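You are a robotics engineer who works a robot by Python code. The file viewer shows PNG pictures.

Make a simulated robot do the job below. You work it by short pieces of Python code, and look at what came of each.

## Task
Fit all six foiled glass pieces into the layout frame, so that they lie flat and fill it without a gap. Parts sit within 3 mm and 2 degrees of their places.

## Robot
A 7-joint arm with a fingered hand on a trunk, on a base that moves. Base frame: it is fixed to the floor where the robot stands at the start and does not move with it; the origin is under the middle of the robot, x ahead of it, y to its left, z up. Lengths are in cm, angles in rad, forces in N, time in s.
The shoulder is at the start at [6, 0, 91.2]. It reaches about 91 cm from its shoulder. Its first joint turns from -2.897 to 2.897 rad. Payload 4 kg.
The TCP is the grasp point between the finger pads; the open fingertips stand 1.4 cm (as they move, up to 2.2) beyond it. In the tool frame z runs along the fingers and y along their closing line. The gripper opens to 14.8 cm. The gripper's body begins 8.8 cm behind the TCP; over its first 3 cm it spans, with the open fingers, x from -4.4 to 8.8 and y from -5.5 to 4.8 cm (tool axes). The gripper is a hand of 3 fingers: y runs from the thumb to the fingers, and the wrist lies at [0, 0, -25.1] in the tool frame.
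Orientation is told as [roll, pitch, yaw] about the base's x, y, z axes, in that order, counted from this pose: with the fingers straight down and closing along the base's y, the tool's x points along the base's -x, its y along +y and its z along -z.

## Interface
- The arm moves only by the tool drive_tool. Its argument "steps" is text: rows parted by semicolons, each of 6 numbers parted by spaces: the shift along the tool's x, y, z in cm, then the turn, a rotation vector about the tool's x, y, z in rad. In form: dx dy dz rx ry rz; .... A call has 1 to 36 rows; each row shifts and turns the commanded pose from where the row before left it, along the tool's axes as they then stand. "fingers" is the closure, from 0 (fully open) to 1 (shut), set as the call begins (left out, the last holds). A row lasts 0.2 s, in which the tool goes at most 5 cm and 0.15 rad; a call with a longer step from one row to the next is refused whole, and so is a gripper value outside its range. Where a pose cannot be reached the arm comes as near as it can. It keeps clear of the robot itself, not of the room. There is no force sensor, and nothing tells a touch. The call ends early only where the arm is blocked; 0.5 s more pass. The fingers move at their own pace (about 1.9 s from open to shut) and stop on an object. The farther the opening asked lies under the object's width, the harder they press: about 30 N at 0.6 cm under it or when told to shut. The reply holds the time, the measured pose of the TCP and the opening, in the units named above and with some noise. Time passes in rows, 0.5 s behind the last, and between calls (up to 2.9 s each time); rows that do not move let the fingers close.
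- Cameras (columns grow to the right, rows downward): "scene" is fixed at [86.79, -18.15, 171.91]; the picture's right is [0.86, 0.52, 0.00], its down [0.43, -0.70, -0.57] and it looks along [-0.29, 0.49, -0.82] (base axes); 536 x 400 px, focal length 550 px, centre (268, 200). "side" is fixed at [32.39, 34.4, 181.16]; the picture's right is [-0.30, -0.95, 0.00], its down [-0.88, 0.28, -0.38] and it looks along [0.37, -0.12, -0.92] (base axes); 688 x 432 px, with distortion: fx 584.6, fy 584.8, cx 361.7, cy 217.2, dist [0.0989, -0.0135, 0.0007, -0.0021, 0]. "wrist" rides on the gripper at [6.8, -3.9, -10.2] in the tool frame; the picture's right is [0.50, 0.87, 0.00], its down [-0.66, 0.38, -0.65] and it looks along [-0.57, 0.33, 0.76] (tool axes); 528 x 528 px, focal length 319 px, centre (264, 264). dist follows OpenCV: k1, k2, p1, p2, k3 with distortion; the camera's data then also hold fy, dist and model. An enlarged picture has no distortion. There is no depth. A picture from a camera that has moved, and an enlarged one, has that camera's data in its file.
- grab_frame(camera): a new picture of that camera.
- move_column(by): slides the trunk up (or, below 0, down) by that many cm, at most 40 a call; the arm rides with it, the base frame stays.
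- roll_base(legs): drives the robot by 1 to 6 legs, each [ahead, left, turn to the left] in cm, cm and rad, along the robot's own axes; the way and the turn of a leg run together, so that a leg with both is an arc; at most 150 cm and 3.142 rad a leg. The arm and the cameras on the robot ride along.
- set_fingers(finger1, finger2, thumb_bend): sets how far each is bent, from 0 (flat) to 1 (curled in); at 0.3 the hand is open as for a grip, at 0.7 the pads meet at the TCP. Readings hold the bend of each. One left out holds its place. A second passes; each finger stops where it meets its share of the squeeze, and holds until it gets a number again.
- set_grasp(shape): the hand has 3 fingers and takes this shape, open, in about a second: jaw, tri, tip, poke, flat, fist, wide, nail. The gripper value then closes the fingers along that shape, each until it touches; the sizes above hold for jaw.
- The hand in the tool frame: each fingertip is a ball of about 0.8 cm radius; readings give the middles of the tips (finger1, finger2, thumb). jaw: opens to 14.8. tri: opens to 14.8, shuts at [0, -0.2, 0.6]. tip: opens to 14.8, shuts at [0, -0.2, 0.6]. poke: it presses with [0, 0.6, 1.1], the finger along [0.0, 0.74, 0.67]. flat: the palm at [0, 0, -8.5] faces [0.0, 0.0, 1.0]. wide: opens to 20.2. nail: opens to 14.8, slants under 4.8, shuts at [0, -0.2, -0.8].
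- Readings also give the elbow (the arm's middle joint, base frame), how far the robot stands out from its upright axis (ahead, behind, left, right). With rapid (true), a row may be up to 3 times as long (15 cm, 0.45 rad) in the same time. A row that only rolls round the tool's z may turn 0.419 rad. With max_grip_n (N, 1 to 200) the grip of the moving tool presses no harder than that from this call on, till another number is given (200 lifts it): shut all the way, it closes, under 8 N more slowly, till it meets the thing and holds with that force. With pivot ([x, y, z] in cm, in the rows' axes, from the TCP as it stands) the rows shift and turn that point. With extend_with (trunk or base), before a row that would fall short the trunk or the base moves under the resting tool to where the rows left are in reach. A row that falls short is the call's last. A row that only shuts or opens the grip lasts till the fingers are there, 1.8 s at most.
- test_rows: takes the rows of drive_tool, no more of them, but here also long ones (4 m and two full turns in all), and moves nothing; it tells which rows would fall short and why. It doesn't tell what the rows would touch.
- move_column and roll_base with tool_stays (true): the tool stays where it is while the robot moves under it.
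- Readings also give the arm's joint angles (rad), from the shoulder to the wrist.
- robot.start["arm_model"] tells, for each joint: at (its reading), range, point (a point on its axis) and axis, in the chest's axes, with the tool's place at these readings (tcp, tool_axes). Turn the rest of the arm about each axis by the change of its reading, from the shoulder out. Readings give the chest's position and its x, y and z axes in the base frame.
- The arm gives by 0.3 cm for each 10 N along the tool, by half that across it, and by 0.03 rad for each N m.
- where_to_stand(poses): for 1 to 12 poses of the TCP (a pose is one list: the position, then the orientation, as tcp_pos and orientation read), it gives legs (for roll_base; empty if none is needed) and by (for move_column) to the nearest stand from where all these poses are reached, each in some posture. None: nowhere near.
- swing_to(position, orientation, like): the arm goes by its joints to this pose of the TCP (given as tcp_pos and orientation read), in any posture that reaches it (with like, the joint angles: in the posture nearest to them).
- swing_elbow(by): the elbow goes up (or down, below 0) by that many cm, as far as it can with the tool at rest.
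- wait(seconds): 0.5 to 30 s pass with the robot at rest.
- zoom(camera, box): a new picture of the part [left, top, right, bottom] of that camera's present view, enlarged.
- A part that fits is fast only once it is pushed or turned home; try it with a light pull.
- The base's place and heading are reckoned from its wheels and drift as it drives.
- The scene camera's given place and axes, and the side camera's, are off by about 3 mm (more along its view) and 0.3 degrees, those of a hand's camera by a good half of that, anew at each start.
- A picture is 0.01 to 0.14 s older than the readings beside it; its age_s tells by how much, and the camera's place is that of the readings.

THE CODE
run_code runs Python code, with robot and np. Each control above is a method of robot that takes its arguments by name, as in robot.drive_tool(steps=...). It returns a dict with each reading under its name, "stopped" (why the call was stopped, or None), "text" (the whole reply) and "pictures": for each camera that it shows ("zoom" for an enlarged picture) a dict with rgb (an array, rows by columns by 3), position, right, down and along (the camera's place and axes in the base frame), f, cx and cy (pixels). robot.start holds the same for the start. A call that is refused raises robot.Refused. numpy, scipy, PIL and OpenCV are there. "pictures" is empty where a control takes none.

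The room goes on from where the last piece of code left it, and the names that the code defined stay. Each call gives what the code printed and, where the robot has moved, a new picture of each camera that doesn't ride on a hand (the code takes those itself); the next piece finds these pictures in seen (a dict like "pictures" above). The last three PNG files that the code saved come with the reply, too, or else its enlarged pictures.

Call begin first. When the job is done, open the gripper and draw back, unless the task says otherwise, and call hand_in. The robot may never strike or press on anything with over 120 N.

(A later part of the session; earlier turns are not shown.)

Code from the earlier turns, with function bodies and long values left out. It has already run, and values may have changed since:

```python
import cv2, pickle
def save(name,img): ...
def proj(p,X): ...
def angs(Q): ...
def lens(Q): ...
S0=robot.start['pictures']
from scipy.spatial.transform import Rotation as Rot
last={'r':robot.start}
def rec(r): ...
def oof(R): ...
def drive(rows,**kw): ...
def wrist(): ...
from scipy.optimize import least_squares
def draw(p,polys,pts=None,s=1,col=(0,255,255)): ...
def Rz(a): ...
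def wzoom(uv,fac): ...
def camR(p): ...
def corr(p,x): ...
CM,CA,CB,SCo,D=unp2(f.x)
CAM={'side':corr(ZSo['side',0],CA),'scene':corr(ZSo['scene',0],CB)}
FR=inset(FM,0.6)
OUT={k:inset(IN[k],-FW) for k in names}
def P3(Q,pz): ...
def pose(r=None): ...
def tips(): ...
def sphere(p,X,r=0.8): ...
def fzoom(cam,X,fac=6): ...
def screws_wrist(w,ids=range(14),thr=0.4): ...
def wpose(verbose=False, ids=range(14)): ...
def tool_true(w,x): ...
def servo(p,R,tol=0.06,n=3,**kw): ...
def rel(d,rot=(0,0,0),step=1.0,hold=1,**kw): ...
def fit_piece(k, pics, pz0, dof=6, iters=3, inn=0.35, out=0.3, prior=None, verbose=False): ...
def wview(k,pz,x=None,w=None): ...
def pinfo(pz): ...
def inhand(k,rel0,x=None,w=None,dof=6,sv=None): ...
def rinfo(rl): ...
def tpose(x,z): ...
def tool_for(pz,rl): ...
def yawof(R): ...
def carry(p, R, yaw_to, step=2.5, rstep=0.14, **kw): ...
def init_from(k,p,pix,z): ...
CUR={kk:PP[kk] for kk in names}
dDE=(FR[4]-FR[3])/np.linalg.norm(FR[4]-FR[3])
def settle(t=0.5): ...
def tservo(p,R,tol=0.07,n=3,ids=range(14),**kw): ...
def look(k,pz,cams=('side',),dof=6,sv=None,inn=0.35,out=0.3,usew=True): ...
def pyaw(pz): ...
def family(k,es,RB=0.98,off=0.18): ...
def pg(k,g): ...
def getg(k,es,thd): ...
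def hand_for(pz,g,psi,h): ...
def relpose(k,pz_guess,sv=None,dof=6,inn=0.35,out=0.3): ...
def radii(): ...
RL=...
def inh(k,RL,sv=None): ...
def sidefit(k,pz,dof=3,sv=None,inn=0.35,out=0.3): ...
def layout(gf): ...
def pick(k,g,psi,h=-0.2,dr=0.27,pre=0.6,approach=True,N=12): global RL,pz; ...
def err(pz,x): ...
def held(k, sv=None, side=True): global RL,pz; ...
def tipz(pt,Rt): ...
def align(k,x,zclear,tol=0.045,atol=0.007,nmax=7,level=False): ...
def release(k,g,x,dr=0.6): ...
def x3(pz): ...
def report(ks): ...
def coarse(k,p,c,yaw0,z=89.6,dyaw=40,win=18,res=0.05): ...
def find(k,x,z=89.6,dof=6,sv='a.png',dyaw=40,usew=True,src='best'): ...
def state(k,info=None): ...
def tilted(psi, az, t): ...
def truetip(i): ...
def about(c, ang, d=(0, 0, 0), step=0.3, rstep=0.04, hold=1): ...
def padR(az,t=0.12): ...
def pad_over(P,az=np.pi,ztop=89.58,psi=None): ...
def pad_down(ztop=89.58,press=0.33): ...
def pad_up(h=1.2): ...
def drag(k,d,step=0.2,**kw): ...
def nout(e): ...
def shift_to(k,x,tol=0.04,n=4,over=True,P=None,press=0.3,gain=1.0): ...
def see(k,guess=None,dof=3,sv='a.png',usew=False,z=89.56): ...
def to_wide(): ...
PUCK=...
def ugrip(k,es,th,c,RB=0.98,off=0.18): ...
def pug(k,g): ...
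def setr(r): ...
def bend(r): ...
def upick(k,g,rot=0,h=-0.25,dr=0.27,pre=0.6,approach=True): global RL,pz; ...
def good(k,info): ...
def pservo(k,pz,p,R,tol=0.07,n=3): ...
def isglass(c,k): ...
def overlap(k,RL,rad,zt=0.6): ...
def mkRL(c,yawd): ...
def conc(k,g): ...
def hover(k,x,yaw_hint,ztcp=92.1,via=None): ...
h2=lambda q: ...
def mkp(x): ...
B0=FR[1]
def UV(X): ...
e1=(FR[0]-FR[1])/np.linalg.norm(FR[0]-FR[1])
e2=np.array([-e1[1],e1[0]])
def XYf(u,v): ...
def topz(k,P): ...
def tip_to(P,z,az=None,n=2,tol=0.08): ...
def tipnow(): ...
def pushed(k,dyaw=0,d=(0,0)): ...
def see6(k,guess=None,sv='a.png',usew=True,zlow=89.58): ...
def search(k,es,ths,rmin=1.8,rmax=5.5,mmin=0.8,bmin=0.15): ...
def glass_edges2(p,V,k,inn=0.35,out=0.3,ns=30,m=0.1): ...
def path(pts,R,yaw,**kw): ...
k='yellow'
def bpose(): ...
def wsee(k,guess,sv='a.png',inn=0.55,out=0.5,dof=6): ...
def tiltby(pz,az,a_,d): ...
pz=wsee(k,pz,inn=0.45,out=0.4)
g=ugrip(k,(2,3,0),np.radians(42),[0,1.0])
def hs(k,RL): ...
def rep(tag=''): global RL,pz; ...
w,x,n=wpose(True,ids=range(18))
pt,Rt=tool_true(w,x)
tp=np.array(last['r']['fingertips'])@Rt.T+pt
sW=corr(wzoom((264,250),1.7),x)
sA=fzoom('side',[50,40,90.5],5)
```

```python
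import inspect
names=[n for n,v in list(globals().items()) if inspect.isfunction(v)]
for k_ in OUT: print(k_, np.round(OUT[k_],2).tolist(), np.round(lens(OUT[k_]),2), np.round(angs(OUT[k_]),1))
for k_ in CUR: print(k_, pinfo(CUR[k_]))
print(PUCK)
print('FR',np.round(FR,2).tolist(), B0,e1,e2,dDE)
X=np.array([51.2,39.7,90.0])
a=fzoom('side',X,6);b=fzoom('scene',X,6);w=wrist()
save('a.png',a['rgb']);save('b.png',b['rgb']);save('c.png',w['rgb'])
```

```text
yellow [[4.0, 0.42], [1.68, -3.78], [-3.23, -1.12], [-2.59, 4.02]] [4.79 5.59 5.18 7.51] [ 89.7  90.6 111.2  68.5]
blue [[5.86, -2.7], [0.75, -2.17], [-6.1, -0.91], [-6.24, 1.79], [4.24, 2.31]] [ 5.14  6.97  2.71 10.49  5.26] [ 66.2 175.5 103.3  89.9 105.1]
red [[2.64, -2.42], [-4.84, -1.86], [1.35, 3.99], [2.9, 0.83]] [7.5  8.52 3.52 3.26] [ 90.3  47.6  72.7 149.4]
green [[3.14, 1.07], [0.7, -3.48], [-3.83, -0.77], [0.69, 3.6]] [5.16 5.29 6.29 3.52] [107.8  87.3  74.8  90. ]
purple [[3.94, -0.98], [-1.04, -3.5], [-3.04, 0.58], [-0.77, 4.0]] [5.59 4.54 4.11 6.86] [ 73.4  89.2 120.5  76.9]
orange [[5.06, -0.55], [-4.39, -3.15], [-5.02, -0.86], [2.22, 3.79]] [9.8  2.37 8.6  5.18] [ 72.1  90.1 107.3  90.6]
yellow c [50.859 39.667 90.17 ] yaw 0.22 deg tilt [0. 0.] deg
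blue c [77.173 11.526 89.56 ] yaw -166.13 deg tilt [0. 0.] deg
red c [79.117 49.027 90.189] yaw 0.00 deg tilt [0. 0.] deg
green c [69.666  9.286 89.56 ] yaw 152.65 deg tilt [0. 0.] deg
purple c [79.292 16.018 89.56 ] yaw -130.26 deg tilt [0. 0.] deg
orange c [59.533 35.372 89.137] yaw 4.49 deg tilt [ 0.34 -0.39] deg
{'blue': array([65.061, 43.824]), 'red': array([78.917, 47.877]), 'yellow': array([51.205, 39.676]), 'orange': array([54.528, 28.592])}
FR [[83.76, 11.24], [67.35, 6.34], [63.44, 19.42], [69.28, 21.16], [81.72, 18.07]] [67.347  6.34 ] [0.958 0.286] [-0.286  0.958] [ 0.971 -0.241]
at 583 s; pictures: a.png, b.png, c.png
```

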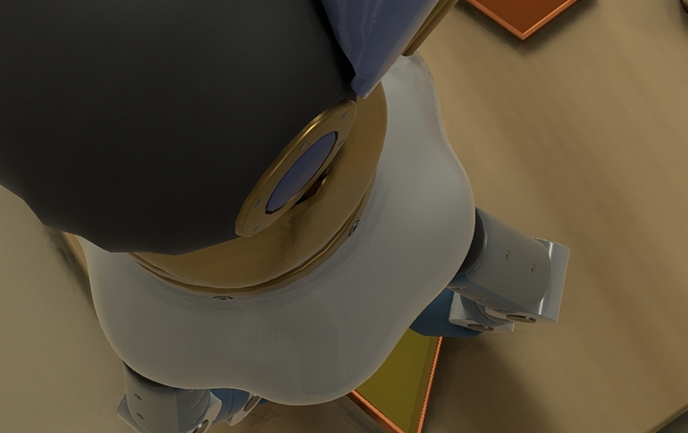

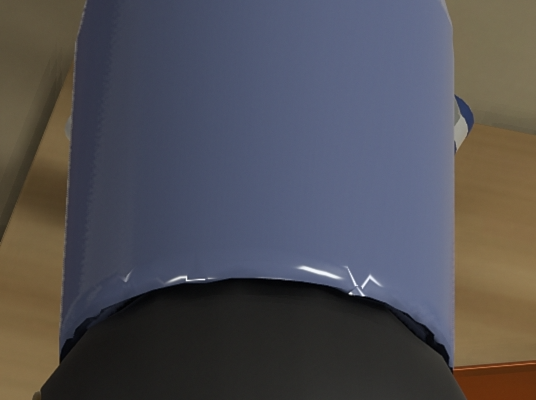

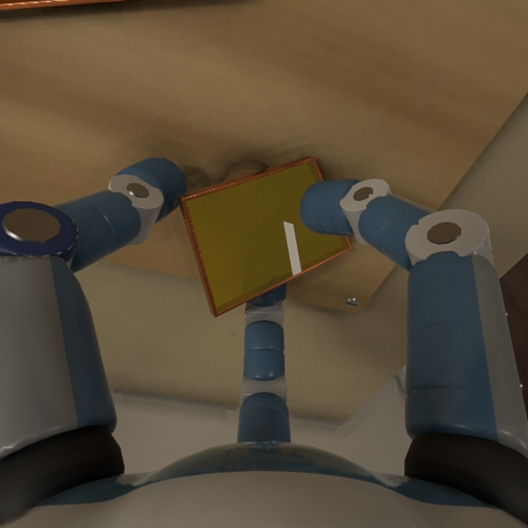

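```python
k='yellow'
w=corr(wrist(),CM)
px=np.array([[216,316],[181,199],[317,157],[353,246]],float)
best=[]
for t0 in [(0,0),(0.4,0),(-0.4,0),(0,0.4),(0,-0.4)]:
    def mk_(x): return Rot.from_rotvec([x[3],x[4],0]).as_matrix()@Rz(x[5]),x[:3]
    f=least_squares(lambda x:(proj(w,P3(OUT[k],mk_(x)))-px).ravel(),[51,40,90.7,t0[0],t0[1],0.9])
    best.append((f.cost,mk_(f.x)));print(f.cost,pinfo(mk_(f.x)),P3(OUT[k],mk_(f.x))[:,2].round(2))
g0=min(best,key=lambda t:t[0])[1]
pz=wsee(k,g0,inn=0.4,out=0.3)
print(P3(OUT[k],pz).round(2))
T=tips();print(T.round(2));print(((T-pz[1])@pz[0]).round(2))
print(last['r']['text'])
```

```text
2.5624084540919303 c [49.825 39.903 90.89 ] yaw 70.53 deg tilt [-17.88 -27.86] deg [93.12 92.26 89.18 88.98]
2.562408454089615 c [49.825 39.903 90.89 ] yaw 70.53 deg tilt [-17.88 -27.86] deg [93.12 92.26 89.18 88.98]
2.5624084540899075 c [49.825 39.903 90.89 ] yaw 70.53 deg tilt [-17.88 -27.86] deg [93.12 92.26 89.18 88.98]
2.56240845409393 c [49.825 39.903 90.89 ] yaw 70.53 deg tilt [-17.88 -27.86] deg [93.12 92.26 89.18 88.98]
2.562408454089539 c [49.825 39.903 90.89 ] yaw 70.53 deg tilt [-17.88 -27.86] deg [93.12 92.26 89.18 88.98]
yellow c [49.797 39.87  90.932] yaw 69.84 deg tilt [-17.59 -29.95] deg {'n': [[30, 30, 7, 28]], 'med': 0.0014} z [93.3  92.27 89.09 89.03] to puck [ 1.41 -0.19] tool [49.88 40.5  90.97]
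[[50.52 43.05 93.3 ]
 [53.7  39.61 92.27]
 [49.93 36.99 89.09]
 [45.42 39.55 89.03]]
[[48.85 38.24 90.55]
 [48.97 41.98 90.3 ]
 [54.28 40.82 90.26]]
[[-1.71  0.24  0.83]
 [ 0.98  1.66 -1.35]
 [ 1.54 -3.64 -2.4 ]]
time_s: 583.4
tcp_pos: [49.77, 40.51, 91.01]
orientation: [-0.001, 0.001, 1.636]
width: 4.54
shape: fingers
bend: [0.61, 0.65, 0.51]
fingertips: [[2.24, 1.23, 0.42], [-1.48, 0.87, 0.66], [0.03, -4.35, 0.7]]
joint angles: [-0.211, 1.255, 0.124, 0.494, -0.119, 1.398, -1.07]
elbow: [67.1, 12.66, 117.7]
joints allow a turn about the tool's z of: [4.189, -1.92]
trunk travel left (down, up): [-54.6, 4.4]
robot x, y, heading: [85.22, -21.65, 1.866]
stands out: [75.7, 32.7, 33.9, 30.3]
chest position: [85.14, -21.54, 111.15]
chest axes: [[-0.292, 0.9564, -0.0001], [-0.9564, -0.292, -0.0001], [-0.0002, 0.0, 1.0]]
at 583 s; pictures: a.png
```

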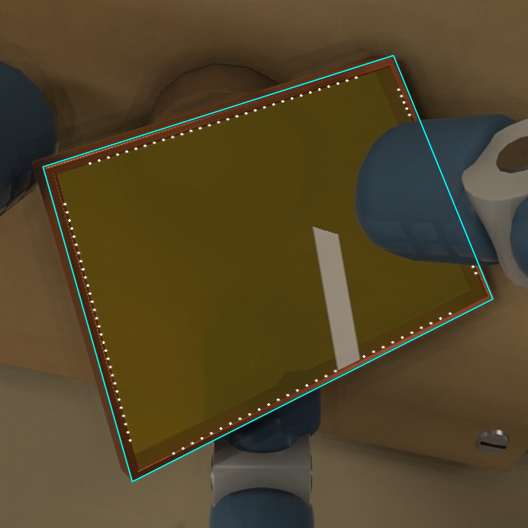

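```python
rec(robot.set_fingers(thumb_bend=0.38))
pz=wsee(k,pz,inn=0.4,out=0.3)
rel([0.87*0.5,-0.5*0.5,0],step=0.12)
pz=wsee(k,(pz[0],pz[1]+[0.43,-0.25,0]),inn=0.45,out=0.4)
print(tips().round(2))
```

```text
yellow c [49.85  39.987 90.914] yaw 71.04 deg tilt [-16.89 -29.17] deg {'n': [[30, 30, 7, 27]], 'med': 0.0021} z [93.2  92.24 89.14 89.04] to puck [ 1.35 -0.31] tool [49.91 40.53 90.93]
yellow c [50.214 39.716 91.056] yaw 70.31 deg tilt [-18.1  -30.98] deg {'n': [[30, 30, 7, 27]], 'med': 0.0014} z [93.5  92.44 89.15 89.09] to puck [ 0.99 -0.04] tool [50.33 40.23 90.95]
[[49.22 37.89 90.55]
 [49.27 41.63 90.41]
 [57.2  40.65 90.37]]
at 586 s; pictures: scene, side, a.png
```

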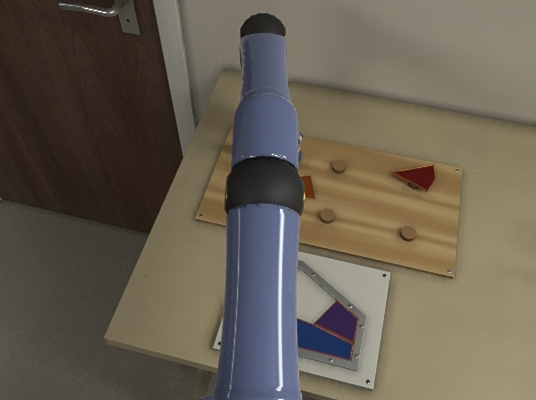

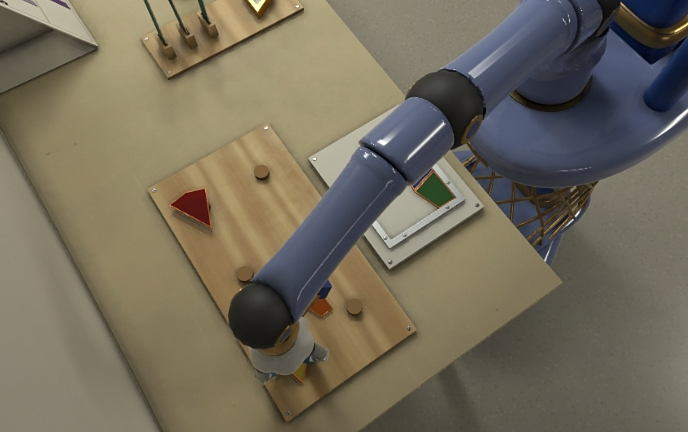

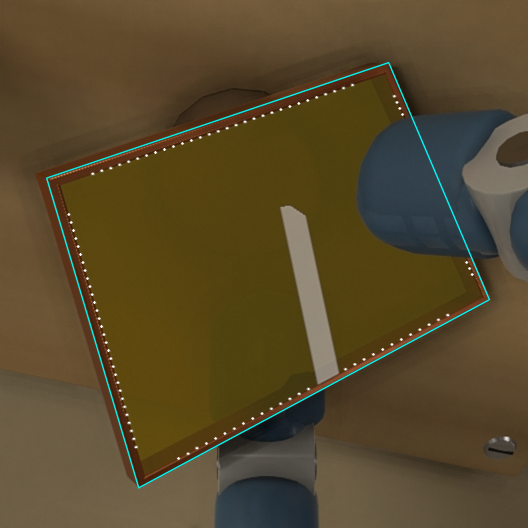

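```python
rel([0.87*0.6,-0.5*0.6,0],step=0.12)
pz=wsee(k,(pz[0],pz[1]+[0.5,-0.3,0]),inn=0.45,out=0.4)
print(tips().round(2),last['r']['bend'])
rec(robot.set_fingers(finger1=0.56))
pz=wsee(k,pz,inn=0.45,out=0.4,sv='b.png')
print(tips().round(2),last['r']['bend'])
```

```text
yellow c [50.68  39.49  91.014] yaw 66.36 deg tilt [-16.39 -30.89] deg {'n': [[30, 30, 8, 27]], 'med': 0.0018} z [93.44 92.18 89.08 89.29] to puck [0.53 0.19] tool [50.88 39.95 90.96]
[[49.83 37.7  90.56]
 [50.02 41.45 90.37]
 [57.81 40.46 90.38]] [0.61, 0.65, 0.4]
yellow c [50.857 39.309 90.703] yaw 66.27 deg tilt [  1.52 -25.41] deg {'n': [[30, 30, 13, 30]], 'med': 0.0029} z [92.4  90.68 89.19 90.4 ] to puck [0.35 0.37] tool [50.86 39.94 90.95]
[[49.39 36.89 90.66]
 [50.   41.44 90.35]
 [57.79 40.46 90.37]] [0.56, 0.65, 0.4]
at 589 s; pictures: scene, side, a.png, b.png
```

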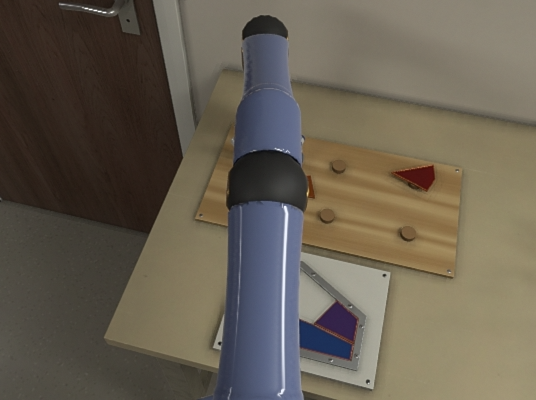

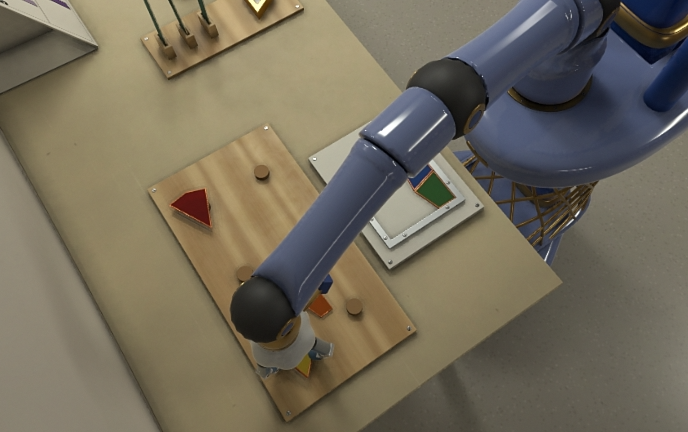

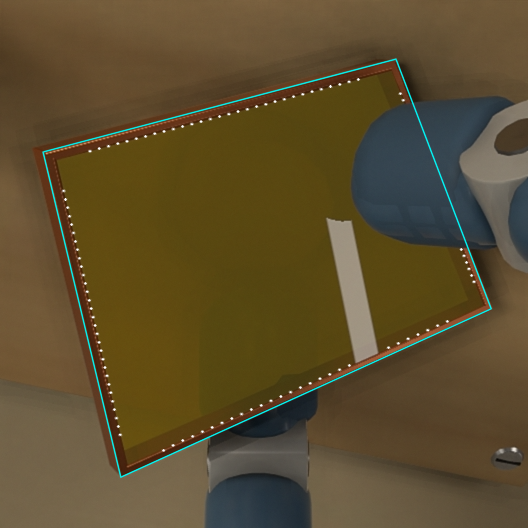

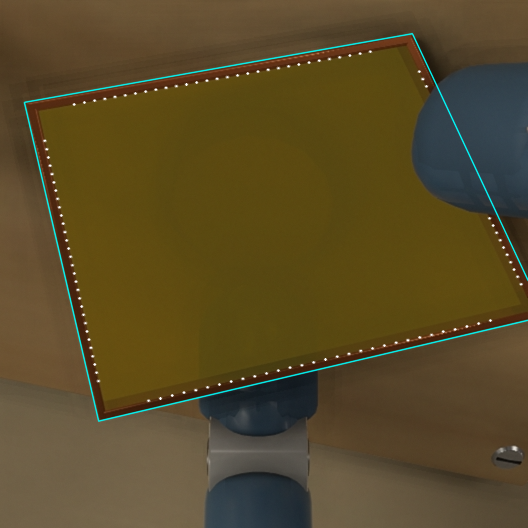

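```python
rec(robot.set_fingers(finger1=0.42))
pz=wsee(k,pz,inn=0.45,out=0.4,sv='b.png')
for b_ in (0.62,0.59):
    rec(robot.set_fingers(finger2=b_))
    pz=wsee(k,pz,inn=0.55,out=0.5,sv='a.png')
    print(tips().round(2),last['r']['bend'])
save('c.png',wrist()['rgb'])
```

```text
yellow c [51.452 38.352 91.98 ] yaw 67.70 deg tilt [20.36 11.43] deg {'n': [[29, 2, 16, 0]], 'med': 0.0007} z [90.76 90.52 92.78 93.79] to puck [-0.25  1.32] tool [50.86 39.95 90.96]
yellow c [51.145 38.507 90.198] yaw 63.93 deg tilt [-0.5  0.6] deg {'n': [[30, 30, 30, 30]], 'med': 0.0017} z [90.17 90.24 90.23 90.16] to puck [0.06 1.17] tool [50.85 39.94 90.96]
[[48.23 34.64 90.41]
 [49.69 41.76 90.33]
 [57.79 40.46 90.37]] [0.42, 0.62, 0.4]
yellow c [51.144 38.508 90.196] yaw 63.92 deg tilt [-0.55  0.59] deg {'n': [[30, 30, 30, 30]], 'med': 0.0018} z [90.17 90.24 90.23 90.16] to puck [0.06 1.17] tool [50.85 39.94 90.96]
[[48.23 34.64 90.41]
 [49.34 42.27 90.32]
 [57.79 40.46 90.37]] [0.42, 0.59, 0.4]
at 592 s; pictures: scene, side, b.png, a.png, c.png
```

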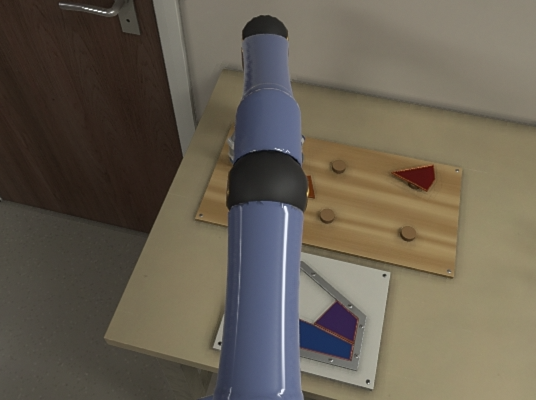

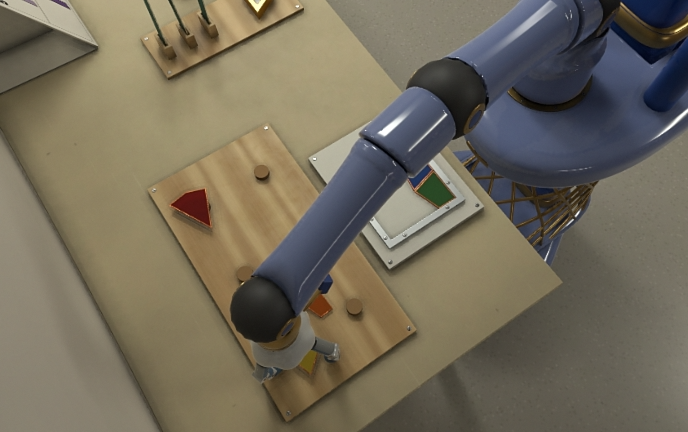

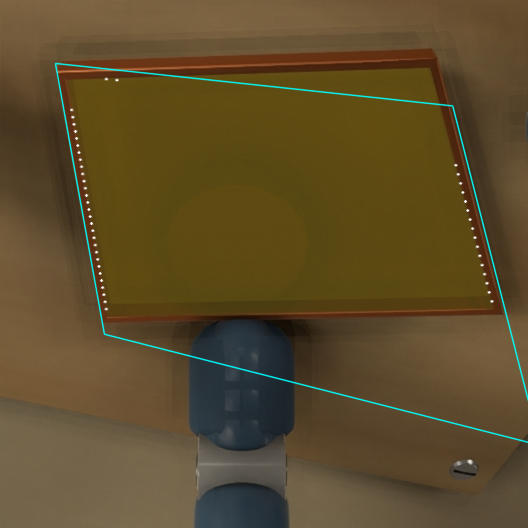

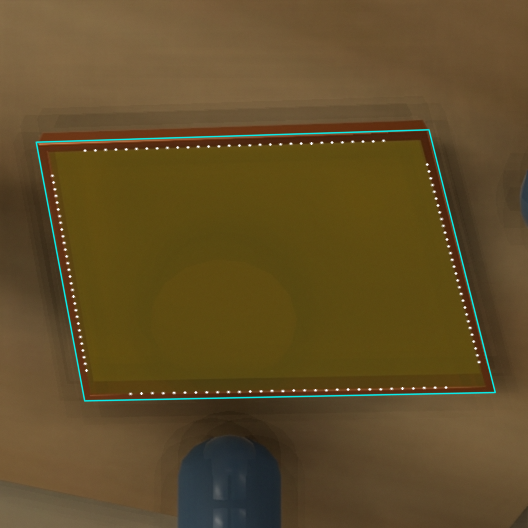

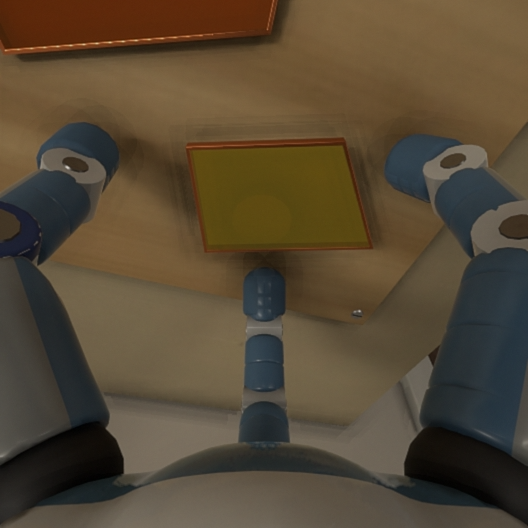

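```python
CUR['yellow']=(Rz(pyaw(pz)),np.r_[pz[1][:2],90.18])
rec(robot.set_fingers(finger2=0.45))
rel([0,0,7.5],step=1.5)
print(pose()[0])
rec(robot.set_grasp(shape='nail'))
ims=[]
for c_ in (0.5,0.6,0.64,0.68,0.75):
    drive([[0]*6]*2,fingers=c_)
    r=last['r'];print(c_,r['width'],r['fingertips'],r.get('bend'))
    ims.append(wzoom((264,215),2.0)['rgb'])
save('a.png',np.hstack(ims[:3]));save('b.png',np.hstack(ims[3:]))
for k_ in ('yellow','red','orange'):
    print(k_)
    n_=len(OUT[k_])
    import itertools
    for es in itertools.product(range(n_),repeat=3):
        if len(set(es))<3 or es[0]!=min(es): continue
        try: F=family(k_,es)
        except Exception as e: continue
        if len(F): print(es,len(F),[(round(np.degrees(g_['th'])),round(float(g_['r']),2)) for g_ in F[::max(1,len(F)//6)]])
```

```text
[50.786 40.058 98.47 ]
0.5 7.36 [[3.93, 2.14, 0.52], [-3.92, 2.25, 0.59], [0.02, -4.48, 0.61]] [0.5, 0.5, 0.5]
0.6 5.77 [[2.96, 1.84, -0.22], [-3.05, 1.87, -0.28], [-0.01, -3.7, -0.16]] [0.57, 0.57, 0.48]
0.64 5.13 [[2.89, 1.67, -0.44], [-2.91, 1.69, -0.61], [-0.01, -3.57, -0.47]] [0.59, 0.59, 0.48]
0.68 4.57 [[2.41, 1.41, -0.85], [-2.4, 1.43, -0.9], [-0.03, -2.97, -0.74]] [0.63, 0.64, 0.51]
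0.75 3.62 [[2.21, 1.34, -0.79], [-2.19, 1.29, -0.9], [-0.01, -2.62, -0.82]] [0.65, 0.66, 0.54]
yellow
(0, 1, 2) 57 [(-166, 7.18), (-157, 6.56), (-148, 6.18), (-139, 5.98), (-130, 5.94), (-121, 6.06), (-112, 6.35)]
(0, 1, 3) 78 [(-180, 3.74), (-167, 3.81), (-154, 4.12), (-141, 4.75), (154, 4.23), (167, 3.86)]
(0, 2, 3) 101 [(-180, 4.32), (-164, 5.07), (-148, 6.74), (127, 4.83), (143, 4.22), (159, 4.04), (175, 4.2)]
(1, 2, 3) 80 [(82, 4.89), (95, 4.19), (108, 3.84), (121, 3.72), (134, 3.82), (147, 4.14), (160, 4.8)]
red
(0, 1, 2) 126 [(47, 7.65), (68, 4.45), (89, 3.45), (110, 3.17), (131, 3.37), (152, 4.21)]
(0, 1, 3) 108 [(47, 5.57), (65, 3.98), (83, 3.35), (101, 3.17), (119, 3.34), (137, 3.94)]
(0, 2, 3) 19 [(47, 16.37), (50, 24.09), (53, 45.6), (56, 411.55), (59, -59.03), (62, -27.68), (65, -18.15)]
(1, 2, 3) 37 [(16, 18.46), (22, 11.05), (28, 7.92), (34, 6.21), (40, 5.14), (46, 4.43), (52, 3.92)]
orange
(0, 1, 2) 61 [(-180, 2.97), (-170, 3.05), (-160, 3.23), (149, 3.4), (159, 3.14), (169, 3.01), (179, 2.97)]
(0, 1, 3) 97 [(-180, 6.66), (99, 7.33), (115, 5.95), (131, 5.37), (147, 5.27), (163, 5.62), (179, 6.57)]
(0, 2, 3) 97 [(66, 5.06), (82, 3.89), (98, 3.37), (114, 3.2), (130, 3.3), (146, 3.73), (162, 4.7)]
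(1, 2, 3) 61 [(54, 8.86), (64, 8.24), (74, 7.94), (84, 7.89), (94, 8.09), (104, 8.57), (114, 9.43)]
at 602 s; pictures: scene, side, a.png, b.png
```

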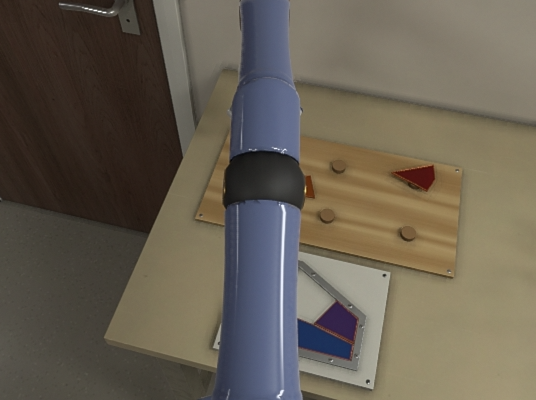

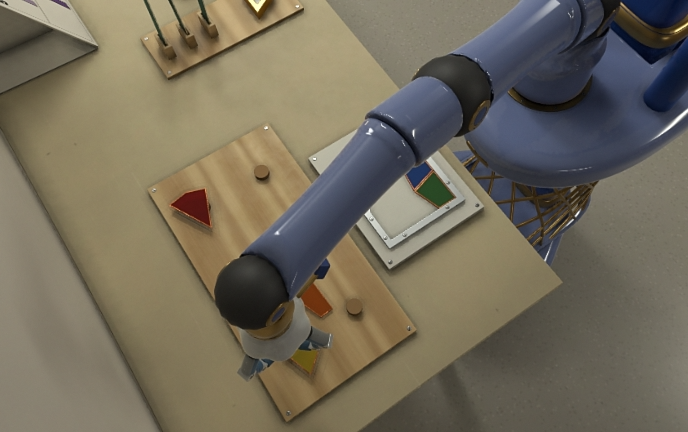

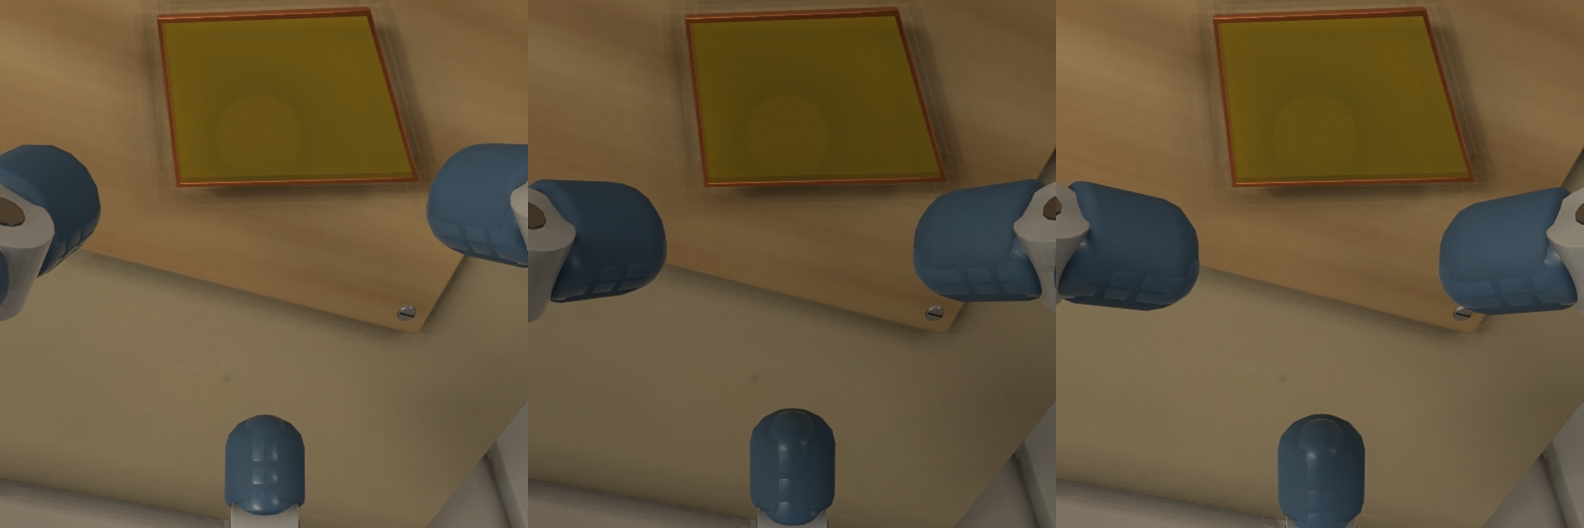

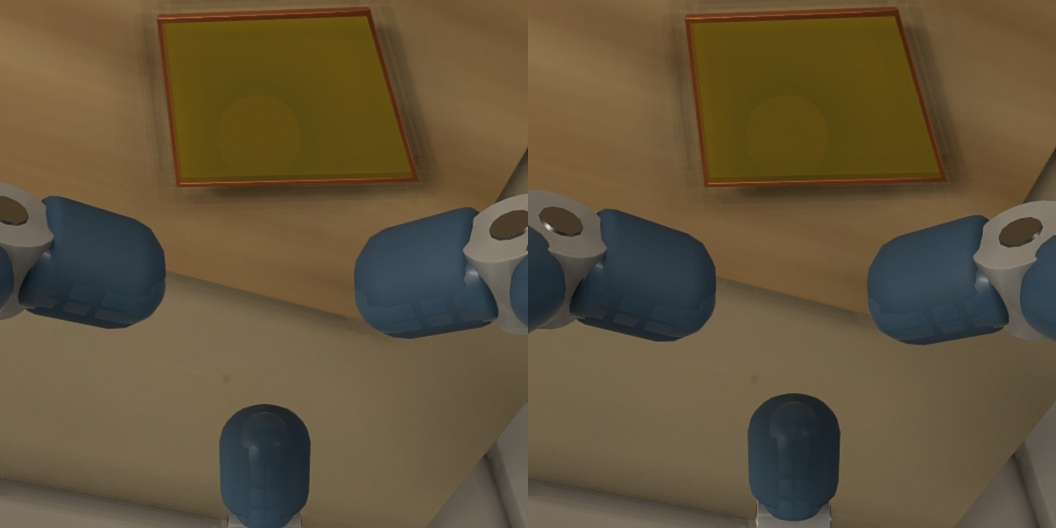

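```python
w=corr(wrist(),CM);T=tips()
ims=[]
for i in range(3):
    uv=proj(w,T[i:i+1])[0];a=wzoom(uv,5.0);im=a['rgb'].astype(float)
    im=np.clip((im/255)**0.6*255*1.2,0,255).astype(np.uint8)
    a=corr(a,CM);u=proj(a,T[i:i+1])[0];d=np.linalg.norm(T[i]-a['position'])
    im=im.copy();cv2.circle(im,(int(u[0]),int(u[1])),int(a['f']*0.8/d),(255,255,0),1);cv2.circle(im,(int(u[0]),int(u[1])),3,(255,0,0),-1)
    ims.append(im)
save('a.png',np.hstack(ims))
print(robot.start.keys())
print(robot.start['text'][:3000])
```

```text
dict_keys(['stopped', 'text', 'time_s', 'tcp_pos', 'orientation', 'width', 'shape', 'bend', 'fingertips', 'joint angles', 'elbow', 'trunk travel left (down, up)', 'robot x, y, heading', 'stands out', 'chest position', 'chest axes', 'pictures', 'arm_model'])
time_s: 0.0
tcp_pos: [45.78, 1.82, 114.45]
orientation: [0.001, 0.001, 0.0]
width: 14.8
shape: jaw
bend: [0.3, 0.3, 0.3]
fingertips: [[7.12, 4.14, 0.59], [-7.12, 4.08, 0.6], [-0.04, -8.25, 0.55]]
joint angles: [0.274, 0.264, 0.485, 0.906, -0.133, 1.997, -1.429]
elbow: [17.9, -1.91, 122.82]
trunk travel left (down, up): [-34.7, 24.3]
robot x, y, heading: [0.0, -0.23, 0.001]
stands out: [53.9, 28.5, 33.9, 26.1]
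chest position: [0.01, 0.01, 91.2]
chest axes: [[1.0, 0.0, 0.0], [0.0, 1.0, -0.0001], [0.0, 0.0001, 1.0]]
at 602 s; pictures: a.png
```

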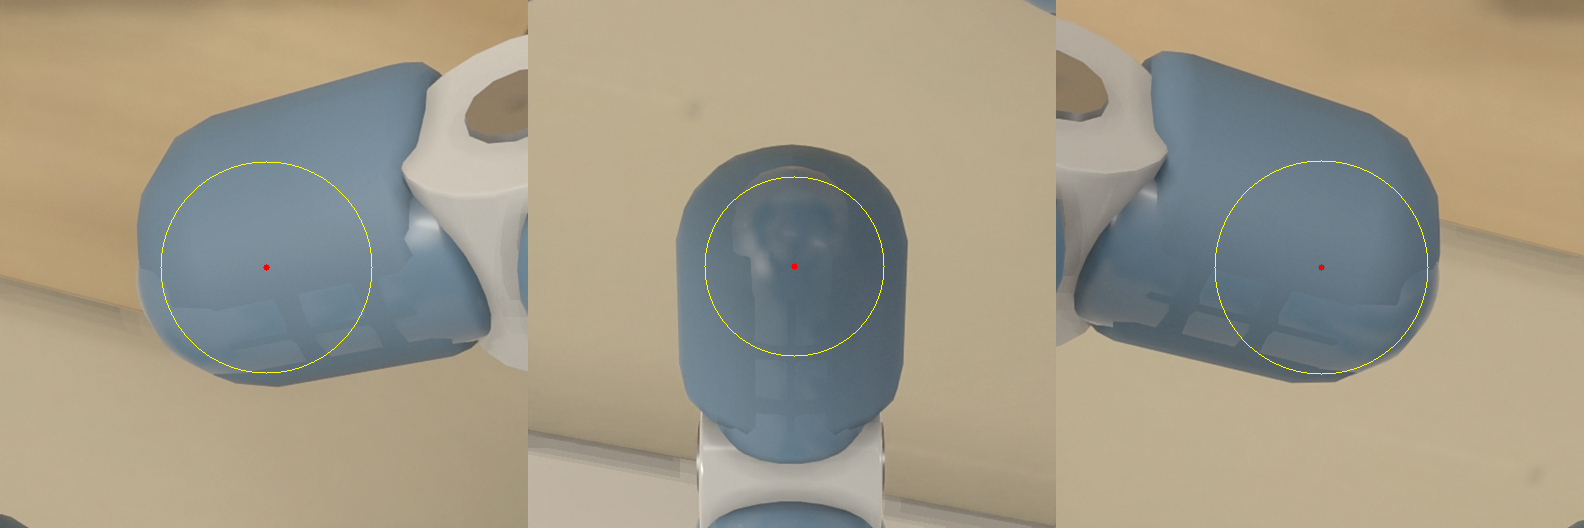

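```python
k='orange'
g=getg(k,(0,2,3),114);print({a:np.round(b,2) for a,b in g.items()})
for th_ in (104,109,119,124):
    g_=getg(k,(0,2,3),th_);print(th_,g_['c'].round(2),g_['r'].round(2),g_['mis'].round(),g_['mg'].round(2),g_['bary'].round(2),conc(k,g_))
P=CUR[k];psi=g['th']
p,R=hand_for((Rz(pyaw(P)),P[1]),g,psi,0.0)
carry(np.r_[p[:2],97.5],R,psi+pyaw(P),fingers=0.56)
carry(np.r_[p[:2],93.0],R,psi+pyaw(P),step=1.2)
pz=wsee(k,CUR[k])
pz2=wsee('yellow',CUR['yellow'],sv=None) if False else None
save('b.png',wrist()['rgb']);print(last['r']['fingertips'])
```

```text
{'es': array([0, 2, 3]), 'th': np.float64(1.99), 'c': array([1.43, 0.7 ]), 'r': np.float64(3.2), 'mis': array([-21.4 ,  21.27,  -9.3 ]), 'mg': array([4.41, 3.56, 2.49]), 'bary': array([ 0.52,  0.49, -0.01]), 'B': array([[ 1.07, -2.66],
       [-1.31,  2.69],
       [ 4.52,  2.07]]), 't': array([4.41, 5.04, 2.69])}
104 [1.62 0.55] 3.27 [-31.  11. -19.] [4.83 2.93 1.66] [ 0.56  0.47 -0.03] (array([1.   , 0.952, 0.298]), np.float64(1.4959392614154978))
109 [1.52 0.62] 3.22 [-26.  16. -14.] [4.62 3.25 2.08] [ 0.54  0.48 -0.02] (array([1.   , 0.952, 0.298]), np.float64(0.8557397152113917))
119 [1.33 0.78] 3.2 [-16.  26.  -4.] [4.2  3.87 2.28] [0.5  0.49 0.  ] (array([1.   , 0.952, 0.298]), np.float64(-0.3945729930748589))
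124 [1.24 0.85] 3.23 [-11.  31.   1.] [4.   4.19 1.87] [0.49 0.49 0.02] (array([1.   , 0.952, 0.298]), np.float64(-1.0240349388651078))
orange c [59.503 35.305 89.163] yaw 4.06 deg tilt [-0.27 -0.89] deg {'n': [[27, 30, 30, 30]], 'med': 0.0014} z [89.18 89.09 89.12 89.23] to puck [-4.97 -6.71] tool [60.95 36.1  92.93]
[[3.58, 1.95, 0.19], [-3.46, 2.04, 0.23], [0.04, -4.01, 0.24]]
at 605 s; pictures: scene, side, a.png, b.png
```

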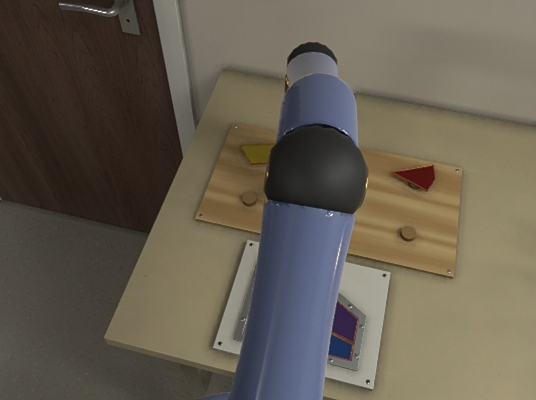

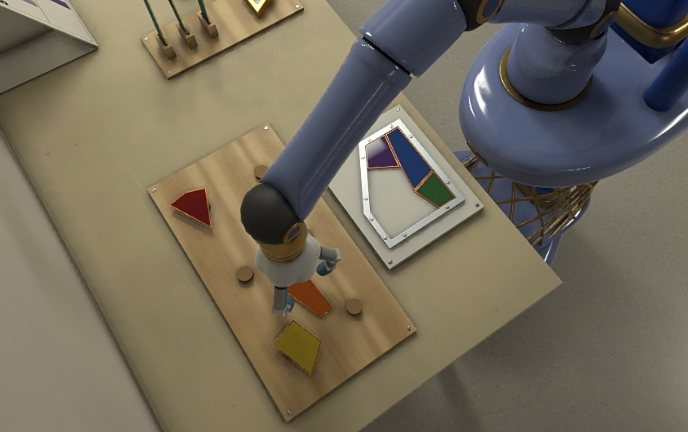

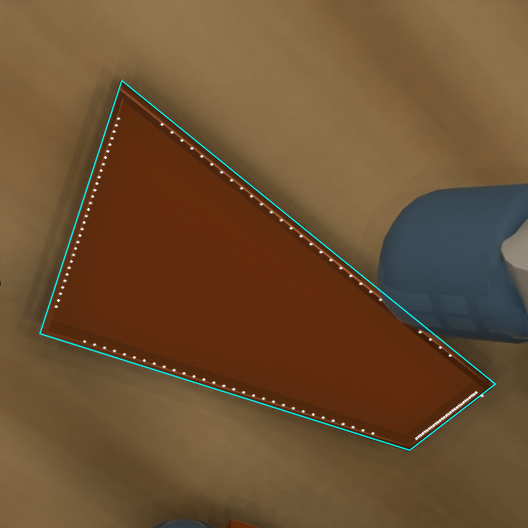

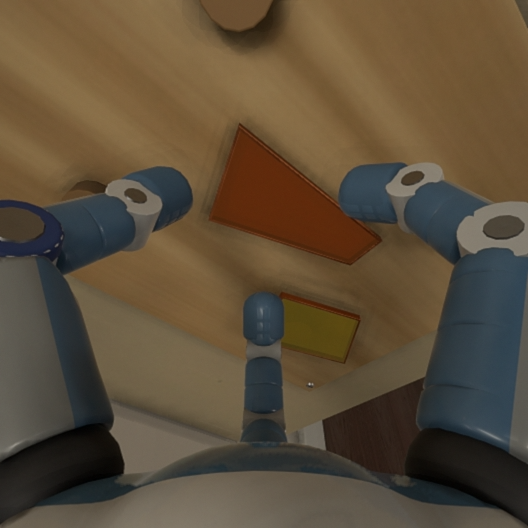

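```python
CUR[k]=(Rz(np.radians(4.1)),np.array([59.51,35.32,89.16]));P=CUR[k]
g=getg(k,(0,2,3),116);psi=g['th']
p,R=hand_for(P,g,psi,0.0)
print(pservo(k,P,np.r_[p[:2],91.2],R,n=3))
def hh(tag=''):
    global RL,pz
    RL,pzm,info=relpose(k,CUR[k] if RL is None else (pose()[1]@RL[0],pose()[1]@RL[1]+pose()[0]),sv='a.png',inn=0.45,out=0.4);pz=pzm
    f=np.array(last['r']['fingertips']);Tp=(f-RL[1])@RL[0]
    print(tag,last['r']['time_s'],'tcp',pose()[0].round(2),'r',np.hypot(f[:,0],f[:,1]).round(2),'tipz',f[:,2],'h',Tp[:,2].round(2),'pc',pinfo(pzm),'' if good(k,info) else info)
RL=None;hh()
rel([0,0,-0.7],step=0.3);hh()
for i in range(7):
    rel([0,0,-0.11],step=0.3);hh()
    if np.mean(np.array(last['r']['fingertips'])[:,2])<0.1: break
```

```text
(array([-0.01 ,  0.015,  0.024]), {'n': [[30, 30, 30, 30]], 'med': 0.0047})
 606.8 tcp [60.82 36.23 91.15] r [4.08 4.02 4.01] tipz [0.19 0.23 0.24] h [1.84 1.7  1.71] pc c [59.514 35.37  89.159] yaw 4.20 deg tilt [-0.35 -0.89] deg 
 607.8 tcp [60.85 36.15 90.49] r [4.08 4.02 4.01] tipz [0.19 0.23 0.24] h [1.13 0.99 1.  ] pc c [59.533 35.333 89.218] yaw 4.10 deg tilt [-0.21 -0.82] deg 
 608.5 tcp [60.84 36.18 90.46] r [4.08 4.02 4.01] tipz [0.19 0.23 0.24] h [1.12 0.98 1.  ] pc c [59.532 35.338 89.188] yaw 4.14 deg tilt [-0.13 -0.85] deg 
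 609.3 tcp [60.92 36.23 90.21] r [4.08 4.02 4.01] tipz [0.19 0.23 0.24] h [0.95 0.8  0.84] pc c [59.627 35.362 89.116] yaw 4.12 deg tilt [-0.15 -0.8 ] deg 
 609.7 tcp [60.84 36.25 90.08] r [4.08 4.02 4.01] tipz [0.19 0.23 0.24] h [0.79 0.64 0.66] pc c [59.557 35.37  89.144] yaw 4.18 deg tilt [-0.36 -0.85] deg 
 610.2 tcp [60.84 36.25 90.1 ] r [4.08 4.02 4.01] tipz [0.19 0.23 0.24] h [0.8  0.66 0.68] pc c [59.568 35.368 89.14 ] yaw 4.20 deg tilt [-0.32 -0.83] deg 
 610.7 tcp [60.88 36.15 90.04] r [4.08 4.02 4.01] tipz [0.19 0.23 0.24] h [0.66 0.52 0.54] pc c [59.609 35.253 89.229] yaw 4.22 deg tilt [-0.25 -0.78] deg 
 611.2 tcp [60.87 36.16 89.98] r [4.08 4.02 4.01] tipz [0.19 0.23 0.24] h [0.58 0.44 0.46] pc c [59.619 35.265 89.244] yaw 4.23 deg tilt [-0.27 -0.85] deg 
 612.0 tcp [60.84 36.26 89.85] r [4.02 4.02 4.01] tipz [0.21 0.23 0.24] h [0.55 0.45 0.45] pc c [59.568 35.327 89.125] yaw 4.15 deg tilt [-0.15 -0.77] deg
at 612 s; pictures: scene, side, a.png
```

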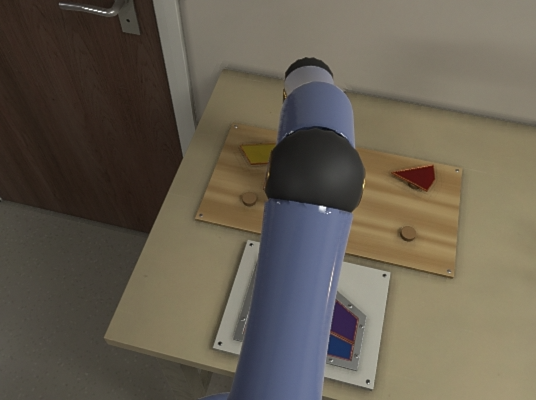

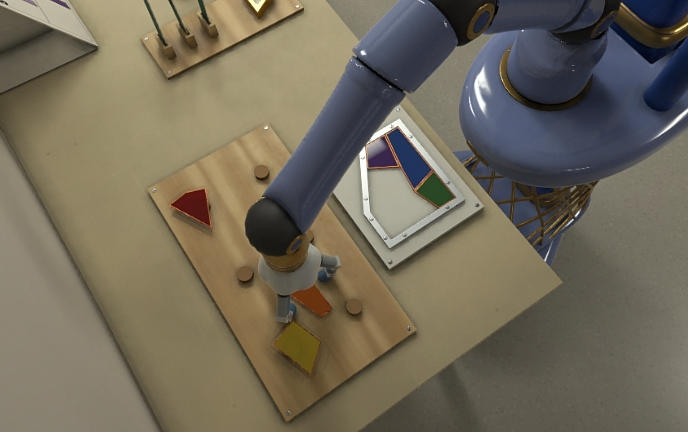

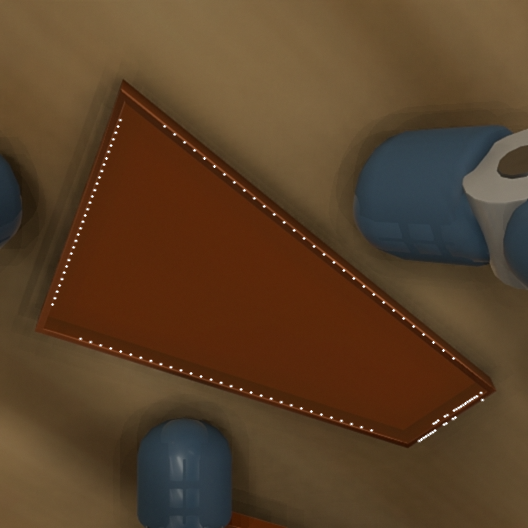

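```python
rel([0,0,-0.33],step=0.11,hold=2,fingers=0.60,max_grip_n=8);hh('0.60')
save('b.png',wrist()['rgb'])
yv=look('yellow',CUR['yellow'],dof=6,usew=False,sv='c.png')[0];print(pinfo(yv))
```

```text
0.60 613.5 tcp [60.97 36.26 89.5 ] r [4.08 3.96 3.74] tipz [-0.17 -0.25 -0.3 ] h [0.22 0.45 0.45] pc c [59.772 35.302 89.369] yaw 4.29 deg tilt [-1.05  1.19] deg 
Traceback (most recent call last):
  File "code110", line 4, in <module>
    yv=look('yellow',CUR['yellow'],dof=6,usew=False,sv='c.png')[0];print(pinfo(yv))
       ~~~~^^^^^^^^^^^^^^^^^^^^^^^^^^^^^^^^^^^^^^^^^^^^^^^^^^^^
  File "code37", line 10, in look
    pics=[fzoom(c,pz[1],5 if k in('blue',) else 6) for c in cams]
          ~~~~~^^^^^^^^^^^^^^^^^^^^^^^^^^^^^^^^^^^
  File "code30", line 14, in fzoom
    return fx(cam,zoomat(cam,O2W(X),fac=fac))
                             ~~~^^^
  File "code20", line 5, in O2W
    def O2W(X): return Rz(T[3])@np.array(X,float)+np.array(T[:3])
                          ~^^^
IndexError: index 3 is out of bounds for axis 0 with size 3
at 613 s; pictures: scene, side, a.png, b.png
```

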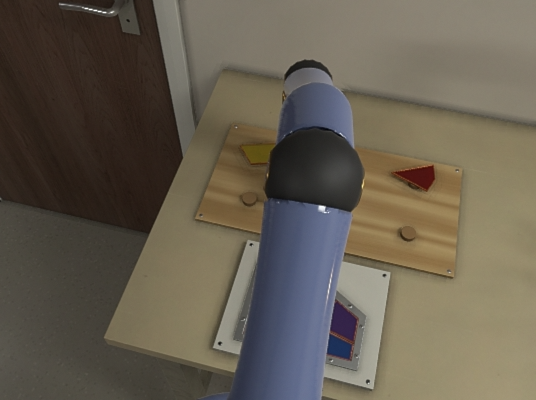

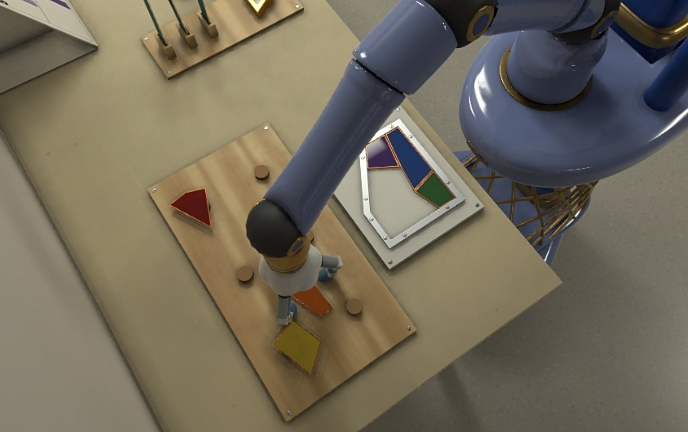

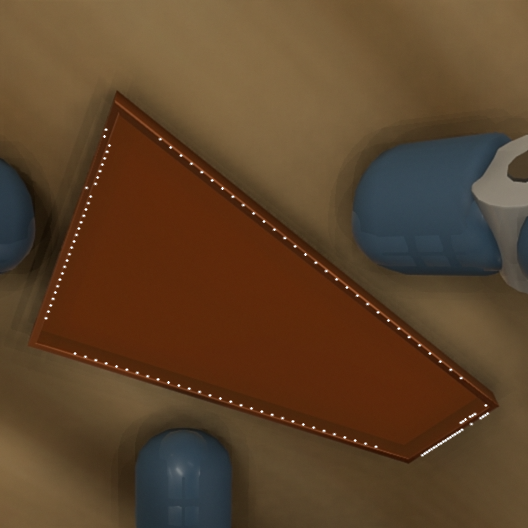

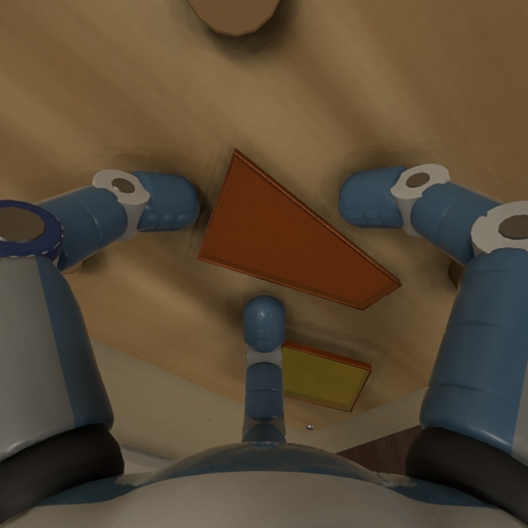

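```python
users=[n for n,v in list(globals().items()) if inspect.isfunction(v) and v.__globals__ is globals() and 'T' in v.__code__.co_names]
import dis
print([n for n in users if any(i.opname=='LOAD_GLOBAL' and i.argval=='T' for i in dis.get_instructions(globals()[n]))])
gl=set()
def walk(co):
    for i in dis.get_instructions(co):
        if i.opname=='LOAD_GLOBAL': gl.add(i.argval)
    for c in co.co_consts:
        if inspect.iscode(c): walk(c)
for n,v in list(globals().items()):
    if inspect.isfunction(v) and v.__globals__ is globals(): walk(v.__code__)
import builtins
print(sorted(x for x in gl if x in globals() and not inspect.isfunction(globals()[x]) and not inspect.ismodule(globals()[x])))
```

```text
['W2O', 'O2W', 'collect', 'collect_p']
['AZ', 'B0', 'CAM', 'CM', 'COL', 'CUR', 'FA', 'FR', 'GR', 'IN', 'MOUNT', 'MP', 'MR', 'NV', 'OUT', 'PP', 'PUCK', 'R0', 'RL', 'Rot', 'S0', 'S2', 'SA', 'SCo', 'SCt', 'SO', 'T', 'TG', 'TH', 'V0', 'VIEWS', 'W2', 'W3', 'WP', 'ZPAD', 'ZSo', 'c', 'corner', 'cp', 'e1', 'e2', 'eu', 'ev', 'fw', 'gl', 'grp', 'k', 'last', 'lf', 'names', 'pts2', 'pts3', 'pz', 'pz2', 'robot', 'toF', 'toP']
at 613 s; pictures: none, as the robot has not moved
```

```python
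Rg=camR(S0['side'])@camR(CAM['side']).T
th_=np.arctan2(Rg[1,0]-Rg[0,1],Rg[0,0]+Rg[1,1])
Xo=np.array([66,28,89.5]);Xw=S0['side']['position']+Rg@(Xo-CAM['side']['position'])
T=np.r_[Xw-Rz(th_)@Xo,th_];print(T)
yv,info=look('yellow',CUR['yellow'],dof=3,usew=False,sv='c.png');print(pinfo(yv),info)
pz,info=look(k,CUR[k],dof=6,sv='a.png');print(pinfo(pz),info,P3(OUT[k],pz)[:,2].round(2))
RL=None;hh();print(last['r']['text'][:300])
```

```text
[-0.091 -0.061  0.338  0.004]
c [51.194 38.479 90.18 ] yaw 64.06 deg tilt [0. 0.] deg {'n': [[30, 30, 30, 30]], 'med': 0.0104}
c [59.555 35.361 89.085] yaw 4.72 deg tilt [ 1.09 -0.28] deg {'n': [[15, 27, 19, 0], [30, 30, 30, 30]], 'med': 0.0063} [88.99 89.15 89.17 89.07]
 613.5 tcp [60.97 36.26 89.5 ] r [4.08 3.96 3.74] tipz [-0.17 -0.25 -0.3 ] h [0.2  0.45 0.43] pc c [59.777 35.298 89.381] yaw 4.26 deg tilt [-1.17  1.27] deg 
time_s: 613.5
tcp_pos: [60.84, 36.2, 89.56]
orientation: [-0.006, 0.004, 2.092]
width: 5.63
shape: nail
bend: [0.54, 0.54, 0.47]
fingertips: [[3.53, 2.04, -0.17], [-3.44, 1.97, -0.25], [0.03, -3.74, -0.3]]
joint angles: [-0.019, 0.881, 0.164, 1.302, -0.162, 0.974, -1.58]
elbow: [74.01, 10.79, 130.13
at 613 s; pictures: c.png, a.png
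```

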